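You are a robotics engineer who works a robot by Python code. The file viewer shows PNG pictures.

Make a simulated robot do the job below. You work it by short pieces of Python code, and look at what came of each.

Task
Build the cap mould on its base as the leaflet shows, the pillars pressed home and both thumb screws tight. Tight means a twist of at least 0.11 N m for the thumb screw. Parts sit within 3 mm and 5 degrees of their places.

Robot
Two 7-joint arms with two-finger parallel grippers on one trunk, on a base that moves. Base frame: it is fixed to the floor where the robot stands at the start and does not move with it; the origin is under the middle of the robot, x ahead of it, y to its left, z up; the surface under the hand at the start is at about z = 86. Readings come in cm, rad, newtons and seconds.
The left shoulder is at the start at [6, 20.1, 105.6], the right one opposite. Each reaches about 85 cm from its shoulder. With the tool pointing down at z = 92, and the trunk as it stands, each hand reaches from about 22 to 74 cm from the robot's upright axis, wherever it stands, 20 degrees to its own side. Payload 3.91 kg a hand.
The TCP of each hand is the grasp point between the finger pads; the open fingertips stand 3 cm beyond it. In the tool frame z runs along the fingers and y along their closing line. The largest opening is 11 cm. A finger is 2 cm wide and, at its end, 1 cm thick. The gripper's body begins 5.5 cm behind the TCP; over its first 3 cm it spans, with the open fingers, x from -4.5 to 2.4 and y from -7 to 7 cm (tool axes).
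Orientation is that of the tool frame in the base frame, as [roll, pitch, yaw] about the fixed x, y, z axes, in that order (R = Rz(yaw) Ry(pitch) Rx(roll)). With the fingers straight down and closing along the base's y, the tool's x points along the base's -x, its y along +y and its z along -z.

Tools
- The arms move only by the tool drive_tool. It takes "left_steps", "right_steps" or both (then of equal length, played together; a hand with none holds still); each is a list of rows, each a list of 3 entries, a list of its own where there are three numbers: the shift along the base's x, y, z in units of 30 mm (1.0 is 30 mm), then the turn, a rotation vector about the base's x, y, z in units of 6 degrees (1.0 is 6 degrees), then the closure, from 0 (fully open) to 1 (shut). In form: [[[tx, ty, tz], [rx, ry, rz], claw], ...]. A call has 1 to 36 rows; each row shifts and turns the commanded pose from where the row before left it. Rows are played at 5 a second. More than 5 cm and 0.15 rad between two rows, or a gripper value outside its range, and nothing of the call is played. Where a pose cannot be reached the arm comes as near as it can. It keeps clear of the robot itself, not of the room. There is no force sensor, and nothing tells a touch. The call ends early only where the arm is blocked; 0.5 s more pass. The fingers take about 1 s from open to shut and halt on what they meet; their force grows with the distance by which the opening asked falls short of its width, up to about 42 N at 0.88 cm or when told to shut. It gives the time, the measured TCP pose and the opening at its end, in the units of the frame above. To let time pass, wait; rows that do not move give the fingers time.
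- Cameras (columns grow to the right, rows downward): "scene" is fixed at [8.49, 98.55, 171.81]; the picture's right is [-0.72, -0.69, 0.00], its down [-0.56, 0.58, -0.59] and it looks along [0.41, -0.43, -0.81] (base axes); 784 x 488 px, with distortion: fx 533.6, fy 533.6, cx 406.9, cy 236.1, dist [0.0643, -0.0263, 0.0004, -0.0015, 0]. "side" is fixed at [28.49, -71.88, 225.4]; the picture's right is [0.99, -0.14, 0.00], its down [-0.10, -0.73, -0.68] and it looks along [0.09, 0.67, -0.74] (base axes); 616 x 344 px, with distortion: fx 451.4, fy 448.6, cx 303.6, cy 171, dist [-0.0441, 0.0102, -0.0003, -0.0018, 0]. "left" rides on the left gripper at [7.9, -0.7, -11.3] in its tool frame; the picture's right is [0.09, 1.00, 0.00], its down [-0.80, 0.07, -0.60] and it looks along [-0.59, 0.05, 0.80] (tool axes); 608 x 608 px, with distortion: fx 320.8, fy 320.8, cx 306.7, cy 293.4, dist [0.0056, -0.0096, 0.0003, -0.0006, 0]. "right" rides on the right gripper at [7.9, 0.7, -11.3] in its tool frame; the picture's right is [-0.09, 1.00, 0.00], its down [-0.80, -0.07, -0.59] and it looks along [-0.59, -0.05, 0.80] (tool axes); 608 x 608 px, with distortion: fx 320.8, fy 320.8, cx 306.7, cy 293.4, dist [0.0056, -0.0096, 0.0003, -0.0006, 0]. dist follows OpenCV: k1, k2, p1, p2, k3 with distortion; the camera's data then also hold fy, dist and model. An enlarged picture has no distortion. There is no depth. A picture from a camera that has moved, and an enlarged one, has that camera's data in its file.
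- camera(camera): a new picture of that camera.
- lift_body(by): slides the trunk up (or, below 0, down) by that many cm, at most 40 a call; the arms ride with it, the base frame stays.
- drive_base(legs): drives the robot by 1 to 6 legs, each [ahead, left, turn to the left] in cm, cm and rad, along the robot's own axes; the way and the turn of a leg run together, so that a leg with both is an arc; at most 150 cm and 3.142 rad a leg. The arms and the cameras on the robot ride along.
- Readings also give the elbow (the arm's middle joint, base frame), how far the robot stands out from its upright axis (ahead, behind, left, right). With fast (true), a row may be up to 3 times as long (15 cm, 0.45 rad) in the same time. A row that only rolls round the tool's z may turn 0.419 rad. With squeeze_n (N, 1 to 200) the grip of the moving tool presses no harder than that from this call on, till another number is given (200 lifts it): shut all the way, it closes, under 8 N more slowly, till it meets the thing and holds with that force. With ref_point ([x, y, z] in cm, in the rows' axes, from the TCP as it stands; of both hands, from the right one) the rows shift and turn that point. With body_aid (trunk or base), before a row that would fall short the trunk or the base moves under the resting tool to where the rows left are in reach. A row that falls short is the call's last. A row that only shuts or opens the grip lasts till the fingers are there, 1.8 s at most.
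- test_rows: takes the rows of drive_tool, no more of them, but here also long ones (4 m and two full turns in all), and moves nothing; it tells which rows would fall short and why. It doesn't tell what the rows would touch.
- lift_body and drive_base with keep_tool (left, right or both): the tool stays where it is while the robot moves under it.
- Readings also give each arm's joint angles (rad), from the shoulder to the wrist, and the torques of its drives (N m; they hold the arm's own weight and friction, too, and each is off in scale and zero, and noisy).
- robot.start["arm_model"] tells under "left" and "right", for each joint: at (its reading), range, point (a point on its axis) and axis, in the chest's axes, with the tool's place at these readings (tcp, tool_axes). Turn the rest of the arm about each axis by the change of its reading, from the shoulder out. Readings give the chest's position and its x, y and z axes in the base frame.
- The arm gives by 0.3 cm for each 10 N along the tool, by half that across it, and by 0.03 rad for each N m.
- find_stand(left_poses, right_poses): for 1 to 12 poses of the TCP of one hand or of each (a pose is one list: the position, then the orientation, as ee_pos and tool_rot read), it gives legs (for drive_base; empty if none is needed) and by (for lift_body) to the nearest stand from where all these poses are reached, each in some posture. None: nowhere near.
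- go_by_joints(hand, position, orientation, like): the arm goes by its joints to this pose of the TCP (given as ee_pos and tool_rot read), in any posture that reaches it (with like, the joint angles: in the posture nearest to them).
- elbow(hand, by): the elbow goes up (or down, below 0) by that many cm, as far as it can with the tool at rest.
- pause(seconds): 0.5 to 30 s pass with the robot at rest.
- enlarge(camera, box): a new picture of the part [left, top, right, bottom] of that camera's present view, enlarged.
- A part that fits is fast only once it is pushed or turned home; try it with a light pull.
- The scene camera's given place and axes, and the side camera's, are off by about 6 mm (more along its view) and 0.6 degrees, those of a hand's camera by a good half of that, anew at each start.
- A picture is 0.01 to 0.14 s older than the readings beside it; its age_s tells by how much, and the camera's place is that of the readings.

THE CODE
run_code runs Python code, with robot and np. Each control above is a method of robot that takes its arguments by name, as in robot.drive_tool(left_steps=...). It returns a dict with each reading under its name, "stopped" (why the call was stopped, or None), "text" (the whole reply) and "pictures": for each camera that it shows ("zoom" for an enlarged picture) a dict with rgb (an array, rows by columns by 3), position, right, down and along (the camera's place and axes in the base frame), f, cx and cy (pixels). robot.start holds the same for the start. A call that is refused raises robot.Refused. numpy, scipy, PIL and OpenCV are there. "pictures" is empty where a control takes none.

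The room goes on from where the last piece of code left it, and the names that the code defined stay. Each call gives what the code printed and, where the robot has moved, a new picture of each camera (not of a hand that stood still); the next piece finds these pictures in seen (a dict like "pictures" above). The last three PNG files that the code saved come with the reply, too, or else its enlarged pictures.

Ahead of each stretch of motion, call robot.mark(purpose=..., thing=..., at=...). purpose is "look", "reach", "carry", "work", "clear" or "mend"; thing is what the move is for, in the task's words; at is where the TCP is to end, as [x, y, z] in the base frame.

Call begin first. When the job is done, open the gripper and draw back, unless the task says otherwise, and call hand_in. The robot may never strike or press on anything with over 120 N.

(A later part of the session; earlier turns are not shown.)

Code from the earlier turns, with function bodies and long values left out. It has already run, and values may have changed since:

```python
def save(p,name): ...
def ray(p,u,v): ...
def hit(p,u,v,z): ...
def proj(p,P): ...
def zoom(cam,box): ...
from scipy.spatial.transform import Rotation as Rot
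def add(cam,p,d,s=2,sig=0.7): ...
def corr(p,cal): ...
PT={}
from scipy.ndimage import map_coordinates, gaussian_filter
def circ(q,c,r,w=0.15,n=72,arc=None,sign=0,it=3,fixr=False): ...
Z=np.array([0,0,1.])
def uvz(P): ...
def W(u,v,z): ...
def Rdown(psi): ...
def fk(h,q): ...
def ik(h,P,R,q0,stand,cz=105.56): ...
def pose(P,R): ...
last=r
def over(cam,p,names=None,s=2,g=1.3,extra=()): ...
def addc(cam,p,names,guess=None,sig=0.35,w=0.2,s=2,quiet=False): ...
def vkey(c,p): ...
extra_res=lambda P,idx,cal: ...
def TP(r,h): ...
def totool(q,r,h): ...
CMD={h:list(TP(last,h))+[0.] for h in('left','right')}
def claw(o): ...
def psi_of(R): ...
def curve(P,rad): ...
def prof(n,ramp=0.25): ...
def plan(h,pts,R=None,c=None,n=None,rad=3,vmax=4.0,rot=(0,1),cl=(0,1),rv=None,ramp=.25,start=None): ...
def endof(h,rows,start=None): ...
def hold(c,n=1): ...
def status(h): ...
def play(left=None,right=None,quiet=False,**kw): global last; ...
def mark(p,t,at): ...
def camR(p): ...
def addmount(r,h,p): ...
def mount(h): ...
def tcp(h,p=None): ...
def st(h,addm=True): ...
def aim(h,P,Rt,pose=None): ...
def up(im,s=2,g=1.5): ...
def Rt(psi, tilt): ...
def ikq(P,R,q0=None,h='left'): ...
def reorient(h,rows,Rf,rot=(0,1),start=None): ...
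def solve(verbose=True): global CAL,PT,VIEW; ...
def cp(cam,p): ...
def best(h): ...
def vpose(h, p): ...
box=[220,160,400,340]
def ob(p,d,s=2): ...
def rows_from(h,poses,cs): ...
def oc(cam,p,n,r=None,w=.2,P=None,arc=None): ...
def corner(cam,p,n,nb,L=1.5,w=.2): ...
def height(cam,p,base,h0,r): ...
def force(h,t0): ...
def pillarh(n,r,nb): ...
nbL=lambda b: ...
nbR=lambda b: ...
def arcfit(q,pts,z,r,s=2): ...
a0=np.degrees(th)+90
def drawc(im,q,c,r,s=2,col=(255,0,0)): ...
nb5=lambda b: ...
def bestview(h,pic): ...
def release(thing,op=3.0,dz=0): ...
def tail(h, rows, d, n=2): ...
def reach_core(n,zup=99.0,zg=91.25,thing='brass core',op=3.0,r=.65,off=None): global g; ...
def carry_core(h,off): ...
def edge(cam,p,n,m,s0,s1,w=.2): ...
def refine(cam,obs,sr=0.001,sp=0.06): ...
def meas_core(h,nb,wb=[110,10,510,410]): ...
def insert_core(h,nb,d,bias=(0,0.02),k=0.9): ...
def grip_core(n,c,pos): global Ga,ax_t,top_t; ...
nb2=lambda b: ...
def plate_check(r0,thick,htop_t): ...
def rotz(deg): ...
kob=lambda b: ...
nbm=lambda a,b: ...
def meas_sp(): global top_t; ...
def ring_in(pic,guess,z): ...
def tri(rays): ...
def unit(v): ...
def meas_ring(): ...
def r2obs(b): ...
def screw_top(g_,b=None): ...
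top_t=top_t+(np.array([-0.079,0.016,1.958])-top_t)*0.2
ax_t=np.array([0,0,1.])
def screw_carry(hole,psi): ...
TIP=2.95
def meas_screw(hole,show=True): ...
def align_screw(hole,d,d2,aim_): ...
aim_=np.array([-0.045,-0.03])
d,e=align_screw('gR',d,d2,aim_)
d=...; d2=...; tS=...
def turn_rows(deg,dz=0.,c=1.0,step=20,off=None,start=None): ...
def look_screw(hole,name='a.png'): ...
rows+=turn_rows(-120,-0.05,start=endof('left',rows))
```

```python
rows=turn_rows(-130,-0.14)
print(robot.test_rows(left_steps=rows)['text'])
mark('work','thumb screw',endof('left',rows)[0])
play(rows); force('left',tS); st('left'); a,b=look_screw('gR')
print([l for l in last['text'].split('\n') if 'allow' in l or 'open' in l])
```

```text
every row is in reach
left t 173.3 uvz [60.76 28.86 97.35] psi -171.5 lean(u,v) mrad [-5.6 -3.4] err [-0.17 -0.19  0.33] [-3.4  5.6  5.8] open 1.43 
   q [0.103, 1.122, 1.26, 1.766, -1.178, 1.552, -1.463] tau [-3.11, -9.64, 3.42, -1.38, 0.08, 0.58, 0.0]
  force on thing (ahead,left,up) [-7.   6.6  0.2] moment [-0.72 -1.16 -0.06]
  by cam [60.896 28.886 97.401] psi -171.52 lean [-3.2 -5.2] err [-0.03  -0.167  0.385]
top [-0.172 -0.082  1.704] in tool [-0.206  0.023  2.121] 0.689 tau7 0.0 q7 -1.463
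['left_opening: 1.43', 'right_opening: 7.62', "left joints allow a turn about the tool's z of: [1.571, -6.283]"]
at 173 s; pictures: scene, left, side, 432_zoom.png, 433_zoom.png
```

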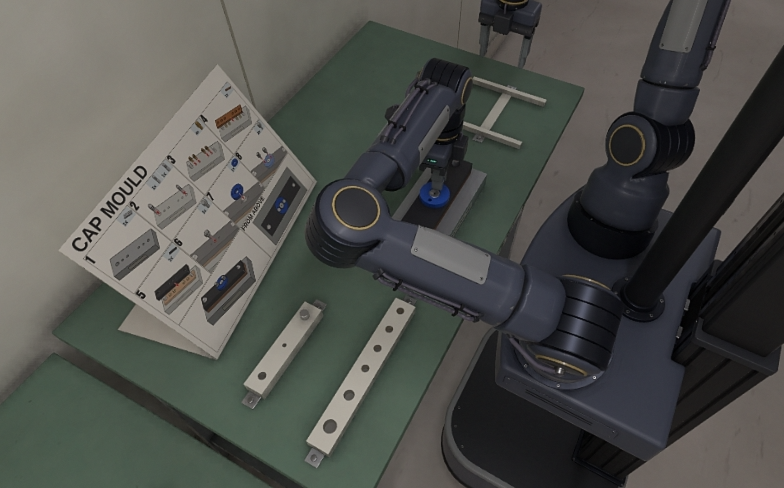

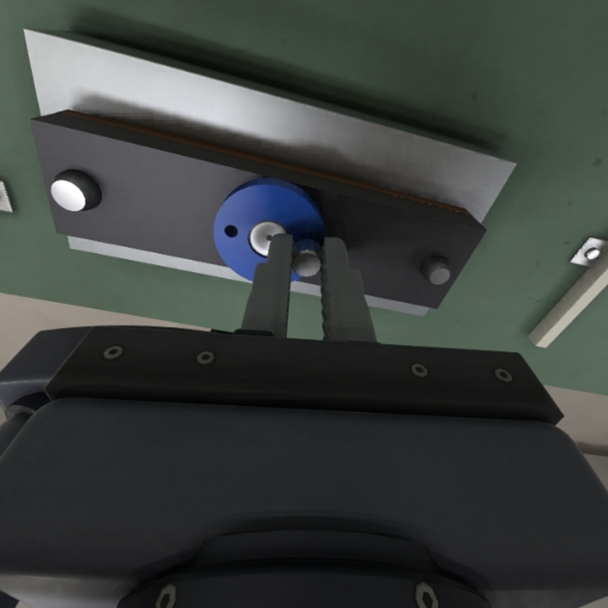

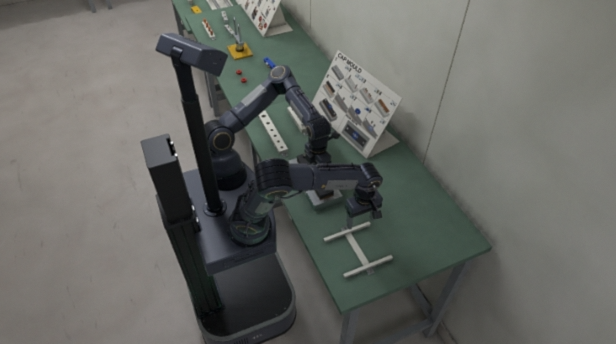

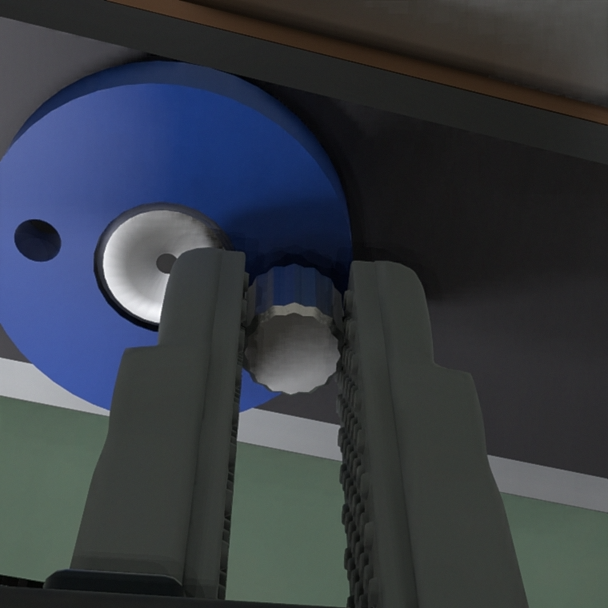

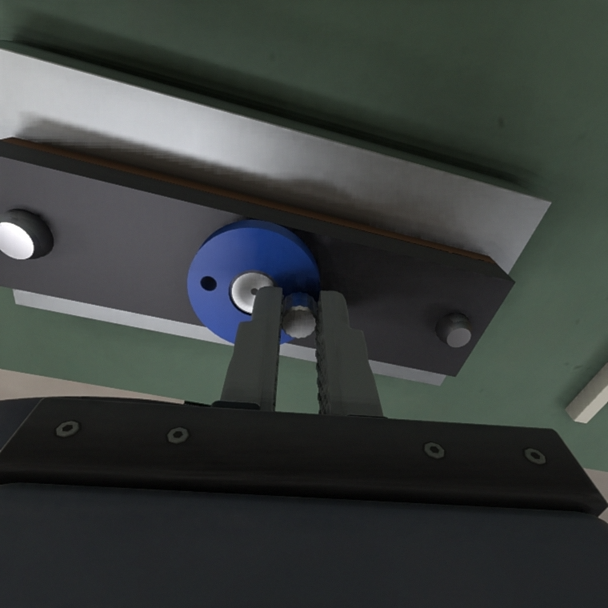

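```python
print(TIP, {k:uvz(v).round(2) for k,v in PT.items()})
```

```text
2.95 {'bFL': array([66.74, 43.85, 89.55]), 'bFLb': array([66.74, 43.85, 86.07]), 'bFR': array([66.71, 17.88, 89.55]), 'bNL': array([54.81, 43.84, 89.55]), 'bNLb': array([54.81, 43.84, 86.07]), 'bNR': array([54.81, 17.87, 89.55]), 'bNRb': array([54.81, 17.87, 86.07]), 'c0': array([55.75, 65.85, 89.68]), 'c1': array([55.76, 61.8 , 89.68]), 'c2': array([55.78, 57.82, 89.68]), 'c3': array([55.75, 53.87, 89.68]), 'h0': array([60.77, 40.66, 89.55]), 'h1': array([60.77, 37.46, 89.55]), 'h2': array([60.78, 34.46, 89.55]), 'h3': array([60.77, 27.26, 89.55]), 'h4': array([60.77, 24.26, 89.55]), 'h5': array([60.76, 21.06, 89.55]), 'k0': array([56.28,  5.65, 89.38]), 'k5': array([ 56.26, -13.96,  89.38]), 'kC': array([56.27, -4.15, 89.38]), 'kFL': array([59.14,  7.36, 89.38]), 'kFLb': array([59.14,  7.36, 87.41]), 'kFR': array([ 59.13, -15.65,  89.38]), 'kL': array([56.26, -2.15, 89.38]), 'kNL': array([53.4 ,  7.33, 89.38]), 'kNLb': array([53.4 ,  7.33, 87.41]), 'kNR': array([ 53.36, -15.61,  89.38]), 'kR': array([56.27, -6.15, 89.38]), 'o0': array([67.28,  5.65, 88.38]), 'o1': array([67.27,  2.44, 88.38]), 'o2': array([67.26, -0.55, 88.38]), 'o3': array([67.27, -7.75, 88.38]), 'o4': array([ 67.27, -10.75,  88.38]), 'o5': array([ 67.26, -13.95,  88.38]), 'oFL': array([70.13,  7.39, 88.38]), 'oFLb': array([70.13,  7.39, 87.41]), 'oFR': array([ 70.15, -15.65,  88.38]), 'oNL': array([64.36,  7.36, 88.38]), 'oNLb': array([64.36,  7.36, 87.41]), 'oNR': array([ 64.37, -15.65,  88.38]), 'p0': array([55.8 , 76.35, 92.86]), 'p1': array([55.81, 70.86, 92.86]), 'r1FL': array([57.77, 79.87, 87.96]), 'r1FR': array([57.77, 51.87, 87.96]), 'r1NL': array([53.78, 79.82, 87.96]), 'r1NR': array([53.78, 51.87, 87.96]), 'r2FL':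 array([71.58, 77.37, 88.3 ]), 'r2FR': array([71.54, 60.35, 88.3 ]), 'r2NL': array([68.02, 77.36, 88.3 ]), 'r2NR': array([67.98, 60.41, 88.3 ]), 'rgC': array([84.95, 27.52, 86.96]), 'rgF': array([86.95, 27.62, 86.96]), 'rgN': array([82.95, 27.41, 86.96]), 's0': array([69.76, 68.82, 89.7 ]), 's1': array([69.76, 62.86, 89.7 ]), 'sp': array([69.77, 74.87, 89.18]), 'mC': array([60.75, 30.84, 92.55]), 'mL': array([60.75, 32.84, 92.55]), 'mR': array([60.75, 28.84, 92.55]), 'gL': array([60.8 , 32.89, 93.55]), 'gR': array([60.79, 28.89, 93.55])}
at 173 s; pictures: none, as the robot has not moved
```

```python
def screw_h(hole='mR',h0=2.6,wide=[0,0,608,608],show=True,crn=('bFL','bFR','bNR')):
    a=zoom('left',box); b=zoom('left',wide); bestview('left',b)
    nb={'bFL':['bFR','bNL'],'bFR':['bFL','bNR'],'bNR':['bFR','bNL'],'bNL':['bFL','bNR']}
    obs=[]
    for n in crn: obs+=corner('left',b,n,nb[n],L=1.2 if n[1]=='F' else .6)
    refine('left',obs); pos,R=vpose('left',a); q=cp('left',a)
    c,rr,e=circ(q,pos+R@top_t,.69,w=.15,n=112); print('top',uvz(c-PT[hole]),'in tool',R.T@(c-pos),round(rr,3),'tcp',uvz(pos))
    h=height('left',a,PT[hole],(c-PT[hole])[2],.69)
    if show: save(over('left',b,['bFL','bFR','bNR','bNL','mL','mR','mC'],s=2),'a.png')
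    return a,b
a,b=screw_h()
q=cp('left',a); c,rr,e=circ(q,PT['gL'],.353,w=.1); print('gL',uvz(c),rr,e)
q=cp('left',b); c,rr,e=circ(q,PT['mC']+Z,3.0,w=.2,arc=None); print('ring',uvz(c),rr,e)
z=zoom('left',[270,220,350,300]); save(up(z['rgb'],2,1.8),'b.png')
```

```text
view [-0.042 -0.013  0.136] [-0.1  0.1 -1.1] res [-0.1  0.7 -0.8 -0.5  0.8 -0.5]
top [-0.137  0.004  2.613] in tool [-0.204  0.023  2.121] 0.689 tcp [60.816 28.909 97.285]
height 2.7 side [-0.012  0.052] r 0.752 e 0.021
gL [60.725 32.878 93.551] 0.3545198987480737 0.0024209171687732955
ring [60.709 30.891 93.551] 2.897962955535897 0.017605327996948805
at 173 s; pictures: a.png, b.png
```

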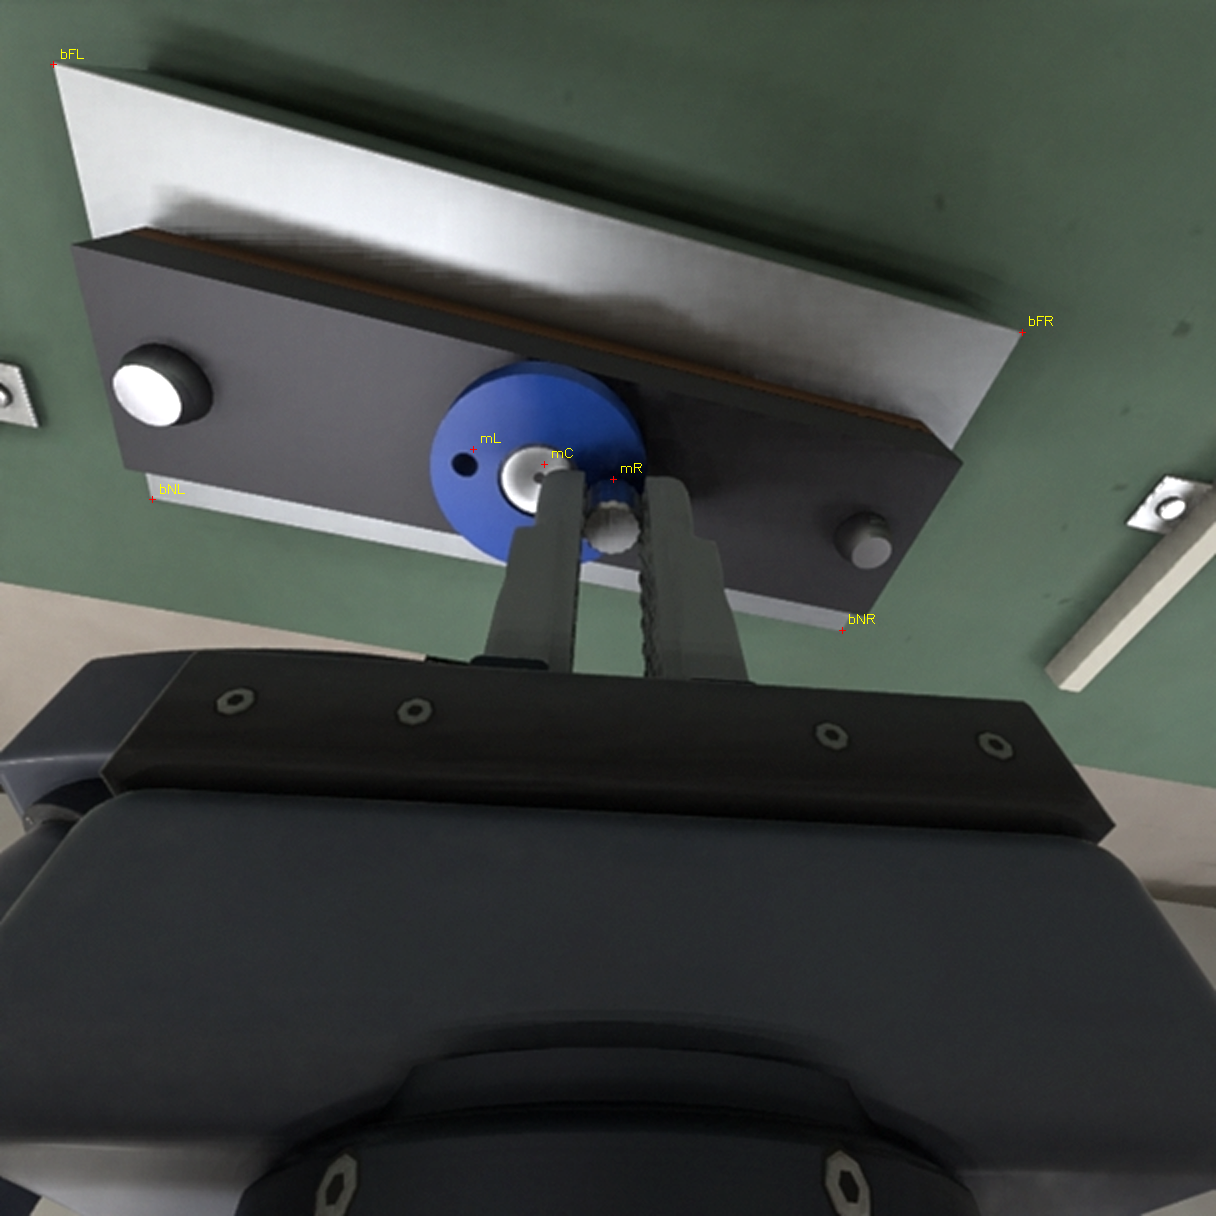

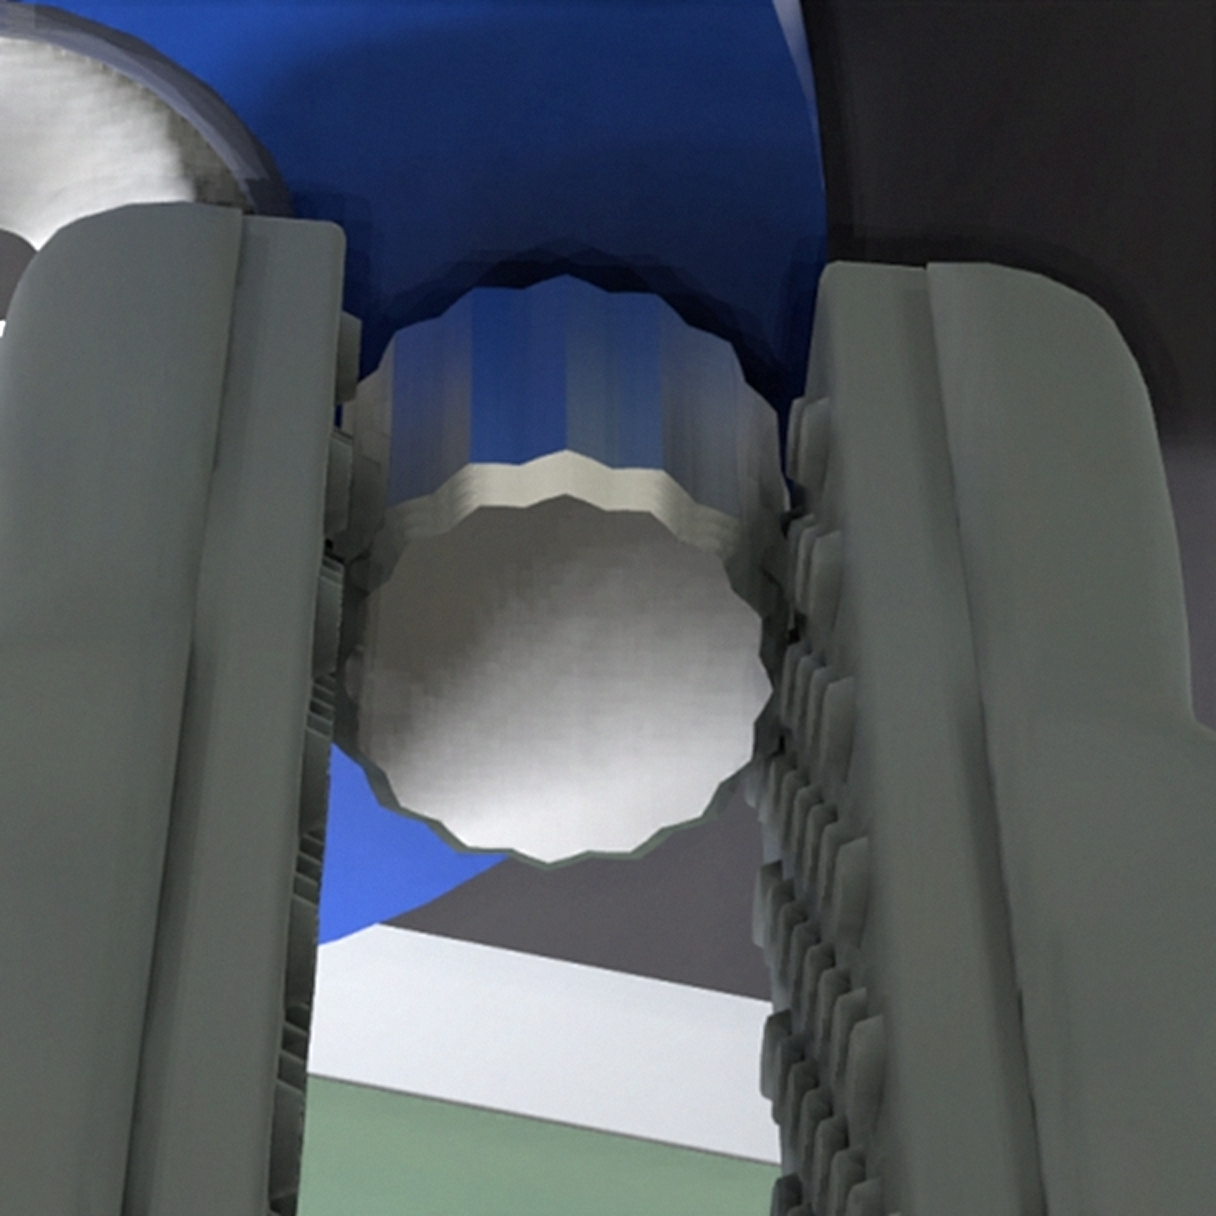

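```python
rows=turn_rows(-82,-0.0)
print(robot.test_rows(left_steps=rows)['text'])
mark('work','thumb screw',endof('left',rows)[0])
play(rows); st('left'); a,b=look_screw('gR')
print([l for l in last['text'].split('\n') if 'allow' in l or 'open' in l])
b=zoom('left',[0,0,608,608]); bestview('left',b); save(over('left',b,['bFL','bFR','bNR','bNL','mL','mR','mC'],s=2),'a.png')
z=zoom('left',[270,220,350,300]); save(up(z['rgb'],2,1.8),'b.png')
```

```text
every row is in reach
left t 174.8 uvz [60.67 28.74 97.23] psi 106.3 lean(u,v) mrad [-0.6  4. ] err [-0.13 -0.11  0.21] [4.  0.5 2. ] open 1.43 
   q [0.127, 1.255, 1.391, 1.765, -1.286, 1.696, -2.843] tau [-3.91, -9.3, 3.6, -0.46, 0.45, 0.1, -0.03]
  by cam [60.718 28.654 97.237] psi 106.16 lean [-1.   2.3] err [-0.081 -0.202  0.221]
top [-0.174 -0.004  1.561] in tool [-0.2    0.023  2.121] 0.687 tau7 -0.03 q7 -2.843
['left_opening: 1.43', 'right_opening: 7.62', "left joints allow a turn about the tool's z of: [0.175, -6.283]"]
at 175 s; pictures: scene, left, side, a.png, b.png
```

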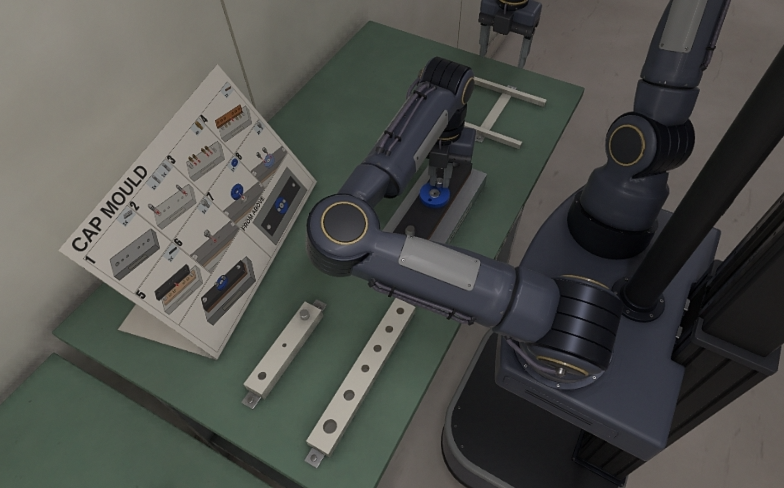

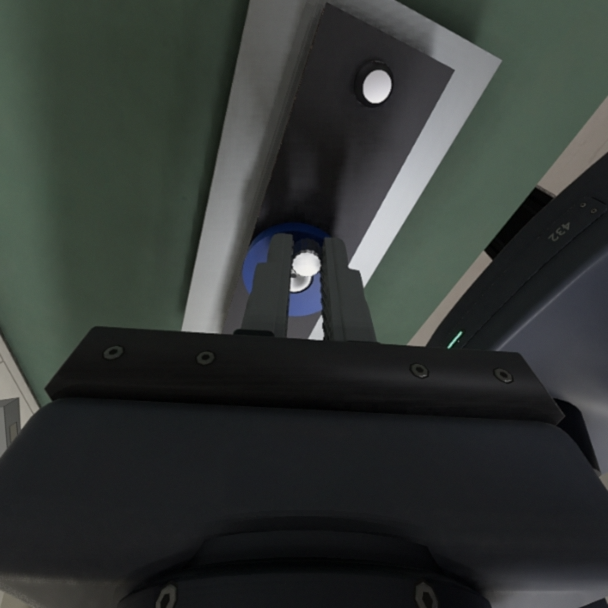

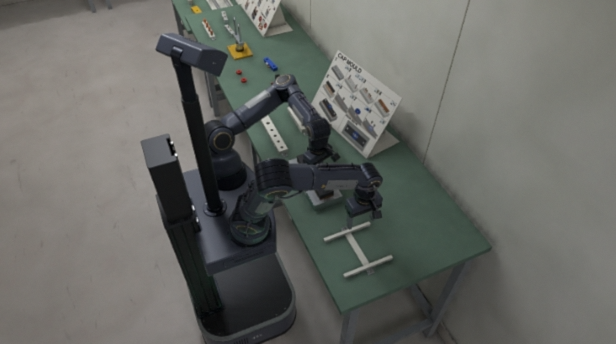

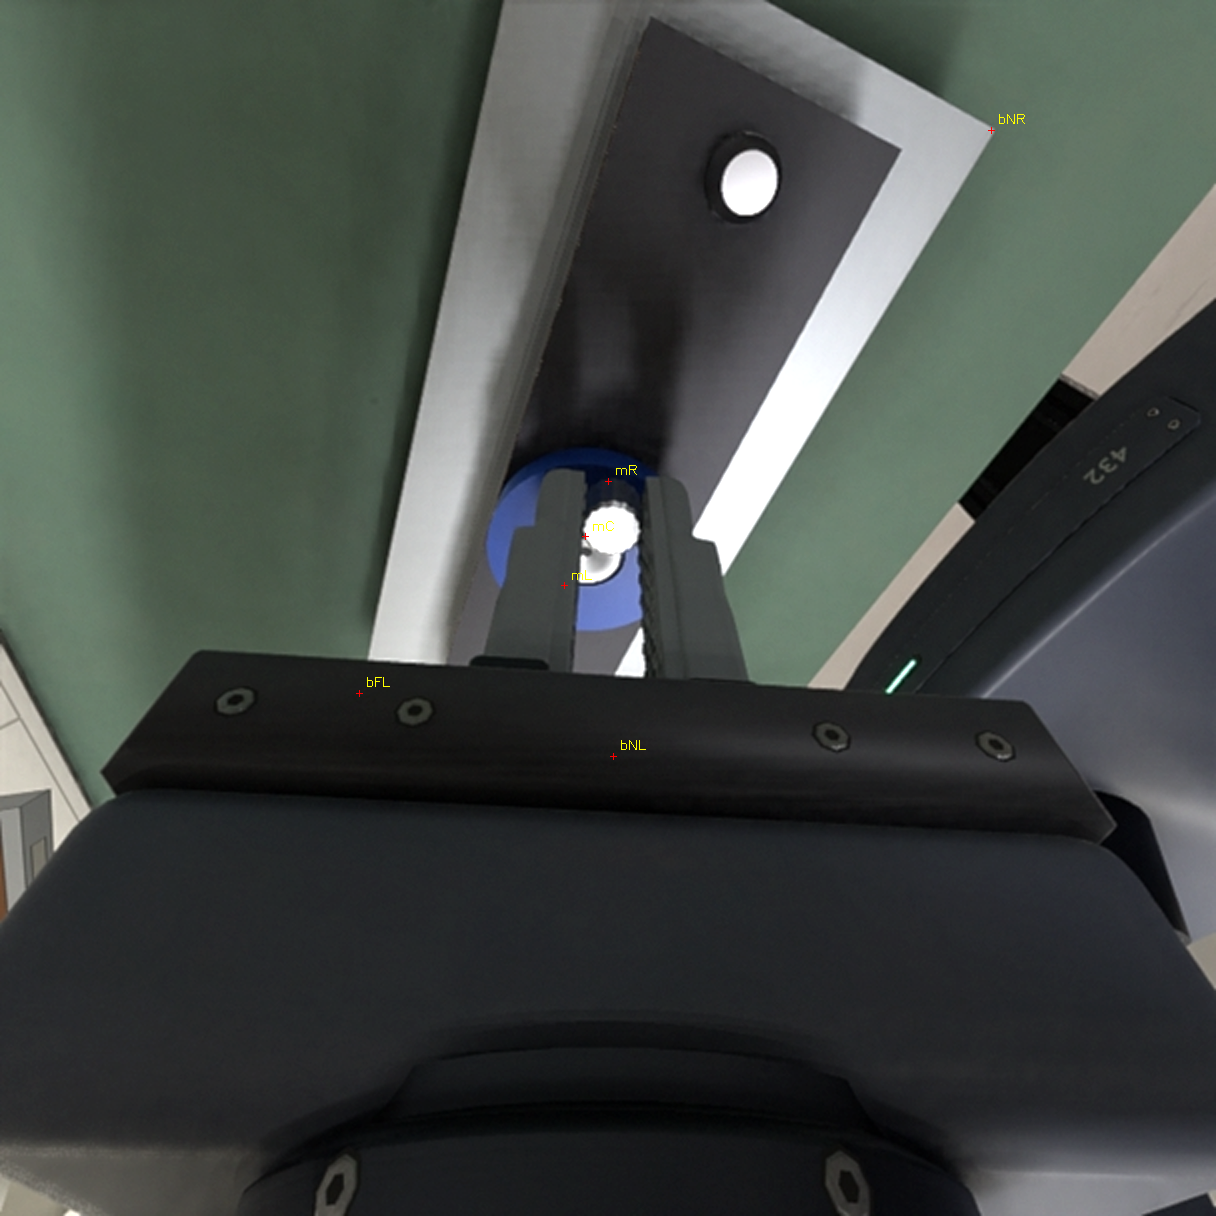

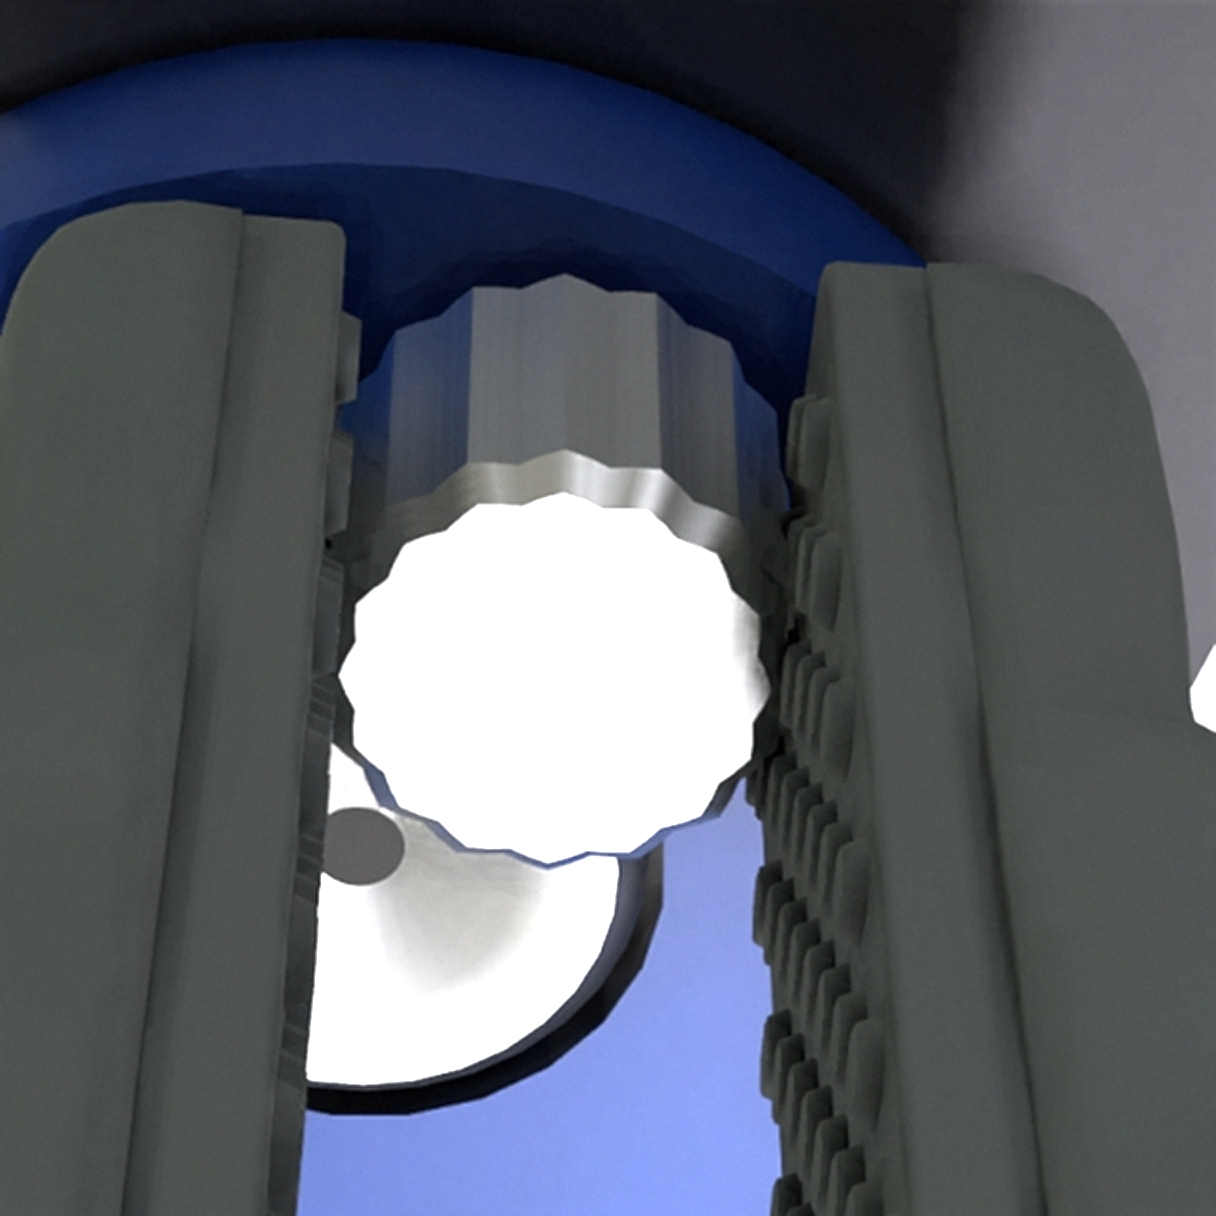

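```python
print(last['left_elbow'],last['left_joint torques'])
co=claw(2.6)
r1=hold(co); r2=turn_rows(315,0.03,c=co,step=22)
rows=r1+r2
print(len(rows),robot.test_rows(left_steps=rows)['text'])
mark('reach','thumb screw',endof('left',rows)[0])
play(rows); st('left'); print(last['left_elbow'])
print([l for l in last['text'].split('\n') if 'allow' in l or 'open' in l])
tF=np.array(last['left_joint torques'])
a=zoom('left',box); b=zoom('left',[0,0,608,608]); bestview('left',b); pos,R=vpose('left',a); q=cp('left',a)
c,rr,e=circ(q,PT['mR']+Z*2.56,.69,w=.2,n=112); c,rr,e=circ(q,c,.69,w=.07,n=112); print('top',uvz(c-PT['mR']),'in tool',R.T@(c-pos),rr,e)
z=zoom('left',[260,210,360,310]); save(up(z['rgb'],2,1.8),'b.png')
```

```text
[42.79, 73.66, 114.09] [-3.91, -9.3, 3.6, -0.46, 0.45, 0.1, -0.03]
17 every row is in reach
left t 179.2 uvz [60.65 28.8  97.04] psi 61.1 lean(u,v) mrad [-0.9  1.6] err [-0.02 -0.07 -0.01] [ 1.6  0.9 -1.6] open 2.61 
   q [-0.255, 0.744, 0.604, 1.77, -0.724, 1.133, 2.306] tau [-3.23, -10.2, 2.75, -3.58, -0.11, -0.09, -0.05]
  by cam [60.508 28.686 97.103] psi 61.11 lean [0.4 2.3] err [-0.155 -0.185  0.057]
[34.53, 67.16, 130.83]
['left_opening: 2.61', 'right_opening: 7.62', "left joints allow a turn about the tool's z of: [5.585, -2.094]"]
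top [-0.087  0.139  2.56 ] in tool [-0.245  0.038  1.961] 0.695530339767122 0.011743384145765978
at 179 s; pictures: scene, left, side, b.png
```

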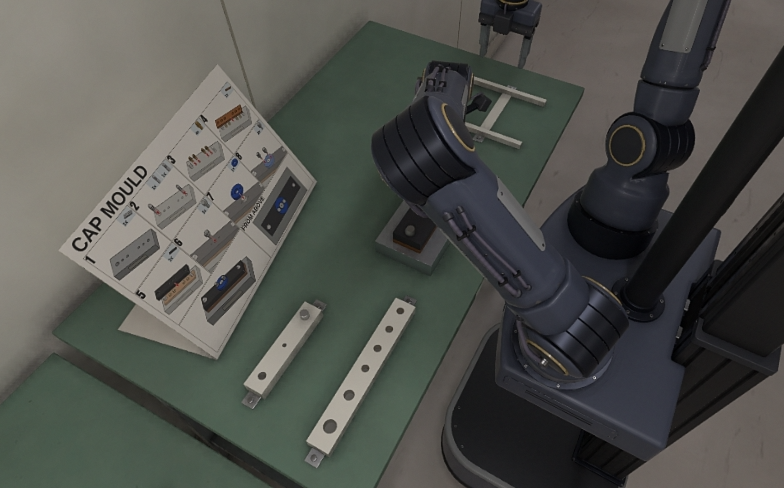

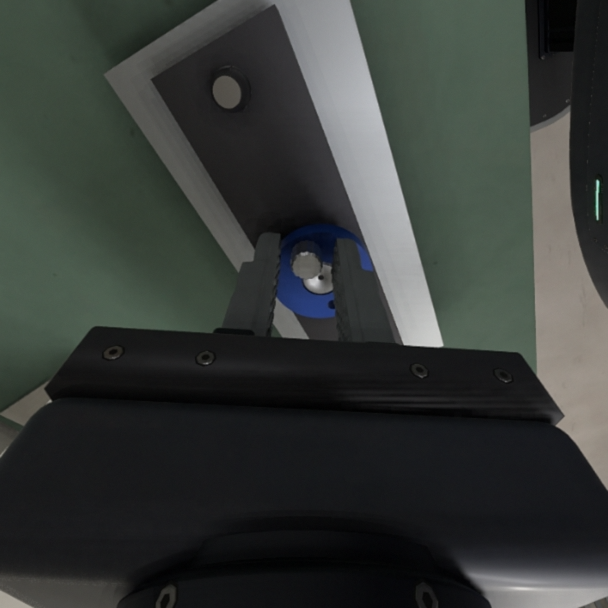

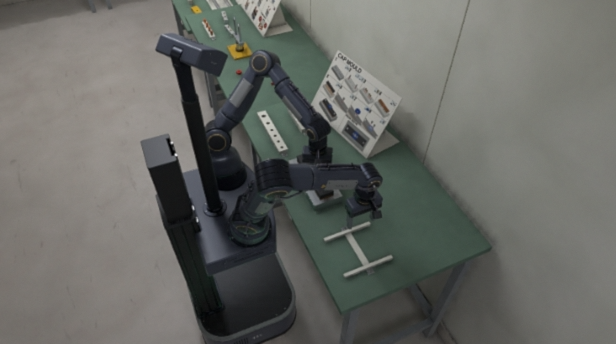

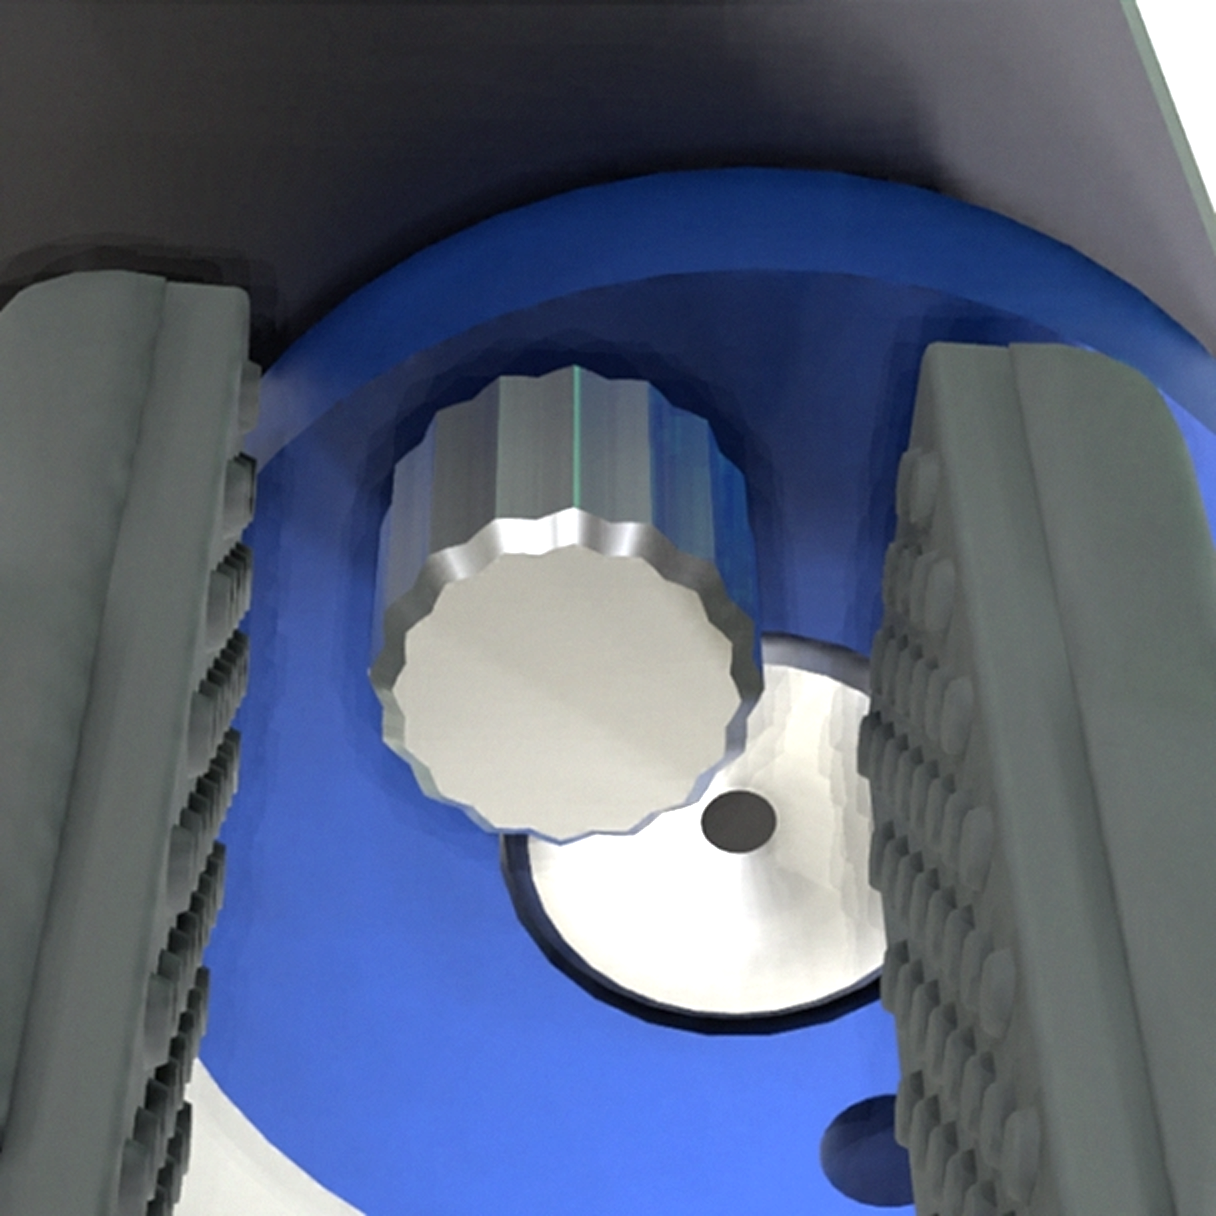

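```python
top_t=np.array([-0.22,0.03,1.96])
def flute(a=None):
    """phase (deg, mod 22.5) of the head's flutes in the tool frame"""
    z=zoom('left',[260,210,360,310]); bestview('left',z); pos,R=vpose('left',z); q=cp('left',z)
    c,rr,e=circ(q,pos+R@top_t,.69,w=.1,n=160); im=gaussian_filter(q['rgb'].astype(float),(0.8,0.8,0))
    an=np.linspace(0,2*np.pi,320,endpoint=False); d=np.cos(an)[:,None]*R[:,0]+np.sin(an)[:,None]*R[:,1]; t=np.linspace(-.05,.05,41)
    uv=proj(q,c+d[:,None,:]*(rr+t)[None,:,None]); v=np.stack([map_coordinates(im[...,j],[uv[...,1],uv[...,0]],order=1,mode='nearest') for j in range(3)],-1)
    g=np.linalg.norm(np.gradient(v,axis=1),axis=-1); r_=t[g.argmax(1)]; w=np.minimum(g.max(1),np.median(g.max(1)))
    F=(w*(r_-r_.mean())*np.exp(1j*16*an)).sum()/w.sum()
    print('flute phase %.1f amp %.3f'%(np.degrees(np.angle(F))/16,abs(F)),'top in tool',(R.T@(c-pos)).round(3),round(rr,3),'height',round((c-PT['gL'])[2],3))
    return z
z=flute()
r1=hold(1.0); rows=r1+turn_rows(-170,-0.11)
print(len(rows),robot.test_rows(left_steps=rows)['text'])
mark('work','thumb screw',endof('left',rows)[0])
play(rows); st('left'); z=flute(); save(up(z['rgb'],2,1.8),'b.png')
print([l for l in last['text'].split('\n') if 'allow' in l or 'open' in l])
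```

```text
flute phase -2.6 amp 0.007 top in tool [-0.248  0.042  1.96 ] 0.696 height 1.561
11 every row is in reach
left t 182.6 uvz [60.63 28.97 96.95] psi -109.1 lean(u,v) mrad [-1.1 -8.1] err [-0.21 -0.3   0.01] [-8.1  1.1 -3.7] open 1.45 
   q [0.065, 1.019, 1.134, 1.778, -1.093, 1.431, -0.419] tau [-3.01, -11.2, 3.36, -2.19, -0.46, 1.0, -0.03]
  by cam [60.686 28.966 96.83 ] psi -109.06 lean [ 0.3 -8.2] err [-0.154 -0.306 -0.105]
flute phase -3.4 amp 0.009 top in tool [-0.246  0.034  1.96 ] 0.695 height 1.381
['left_opening: 1.45', 'right_opening: 7.62', "left joints allow a turn about the tool's z of: [2.618, -5.061]"]
at 183 s; pictures: scene, left, side, b.png
```

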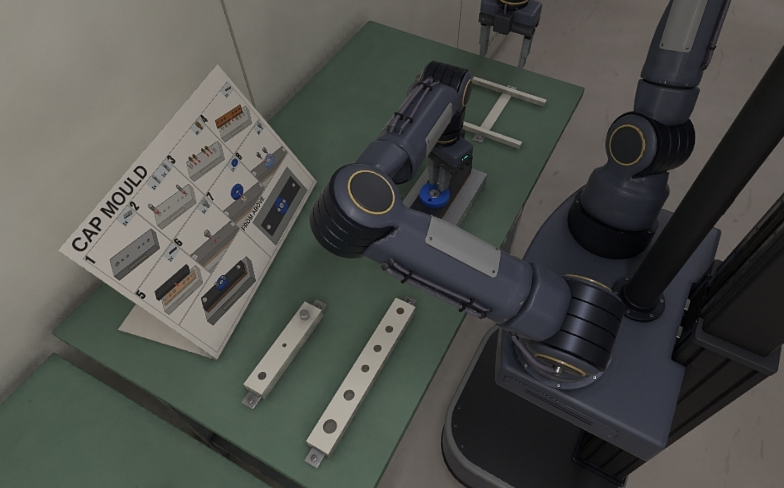

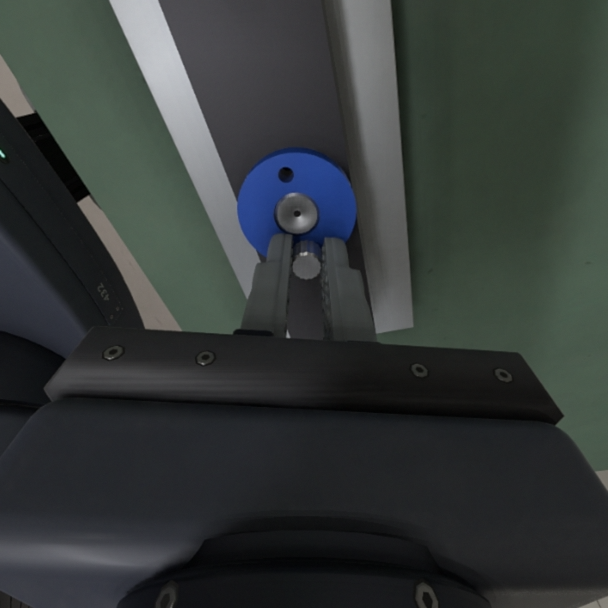

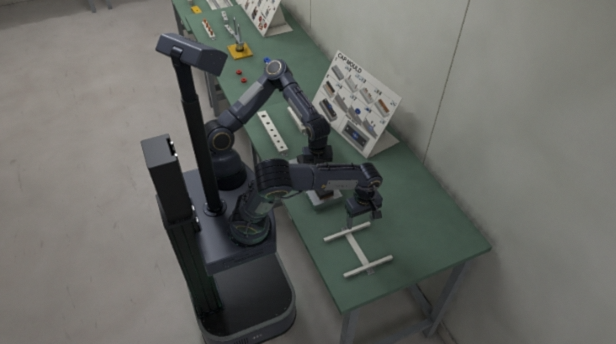

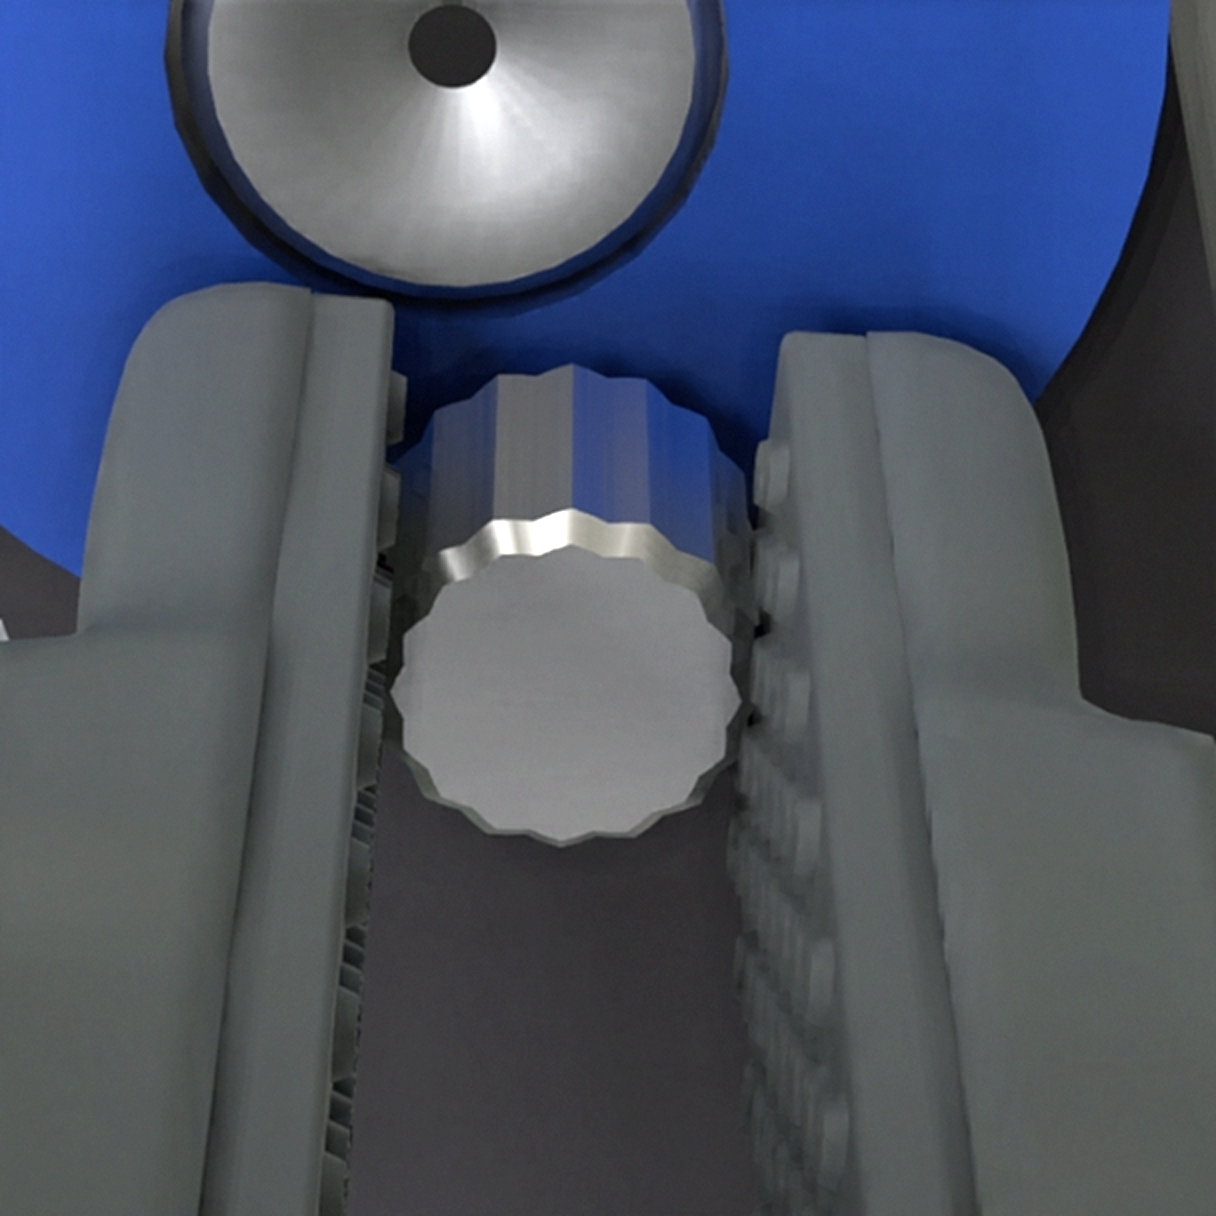

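```python
def turn2(deg,dz=0.,sh=np.zeros(3),step=15,off=-0.13):
    rows=turn_rows(deg,dz,step=step,off=np.array([off,0,0]))
    w=np.array([np.linalg.norm(r[1]) for r in rows]); w/=w.sum()
    for r,x in zip(rows,w): r[0]=[float(a+b*x/3) for a,b in zip(r[0],sh)]
    return rows
rows=turn2(-56,-0.03,W(-0.08,-0.15,0))
print(len(rows),robot.test_rows(left_steps=rows)['text'])
mark('work','thumb screw',endof('left',rows)[0])
play(rows); st('left'); z=flute(); save(up(z['rgb'],2,1.8),'b.png')
print([l for l in last['text'].split('\n') if 'allow' in l or 'open' in l])
```

```text
5 every row is in reach
left t 184.0 uvz [60.77 28.99 96.92] psi -164.9 lean(u,v) mrad [-4.7 -1.9] err [-0.07 -0.04  0.01] [-1.9  4.7 -1.3] open 1.45 
   q [0.103, 1.127, 1.25, 1.768, -1.182, 1.546, -1.347] tau [-3.17, -10.33, 3.79, -2.54, -0.47, 0.45, 0.02]
  by cam [60.757 28.989 96.94 ] psi -164.90 lean [-6.6 -1.2] err [-0.086 -0.044  0.034]
flute phase -3.9 amp 0.008 top in tool [-0.238  0.033  1.96 ] 0.689 height 1.42
['left_opening: 1.45', 'right_opening: 7.62', "left joints allow a turn about the tool's z of: [1.745, -6.109]"]
at 184 s; pictures: scene, left, side, b.png
```

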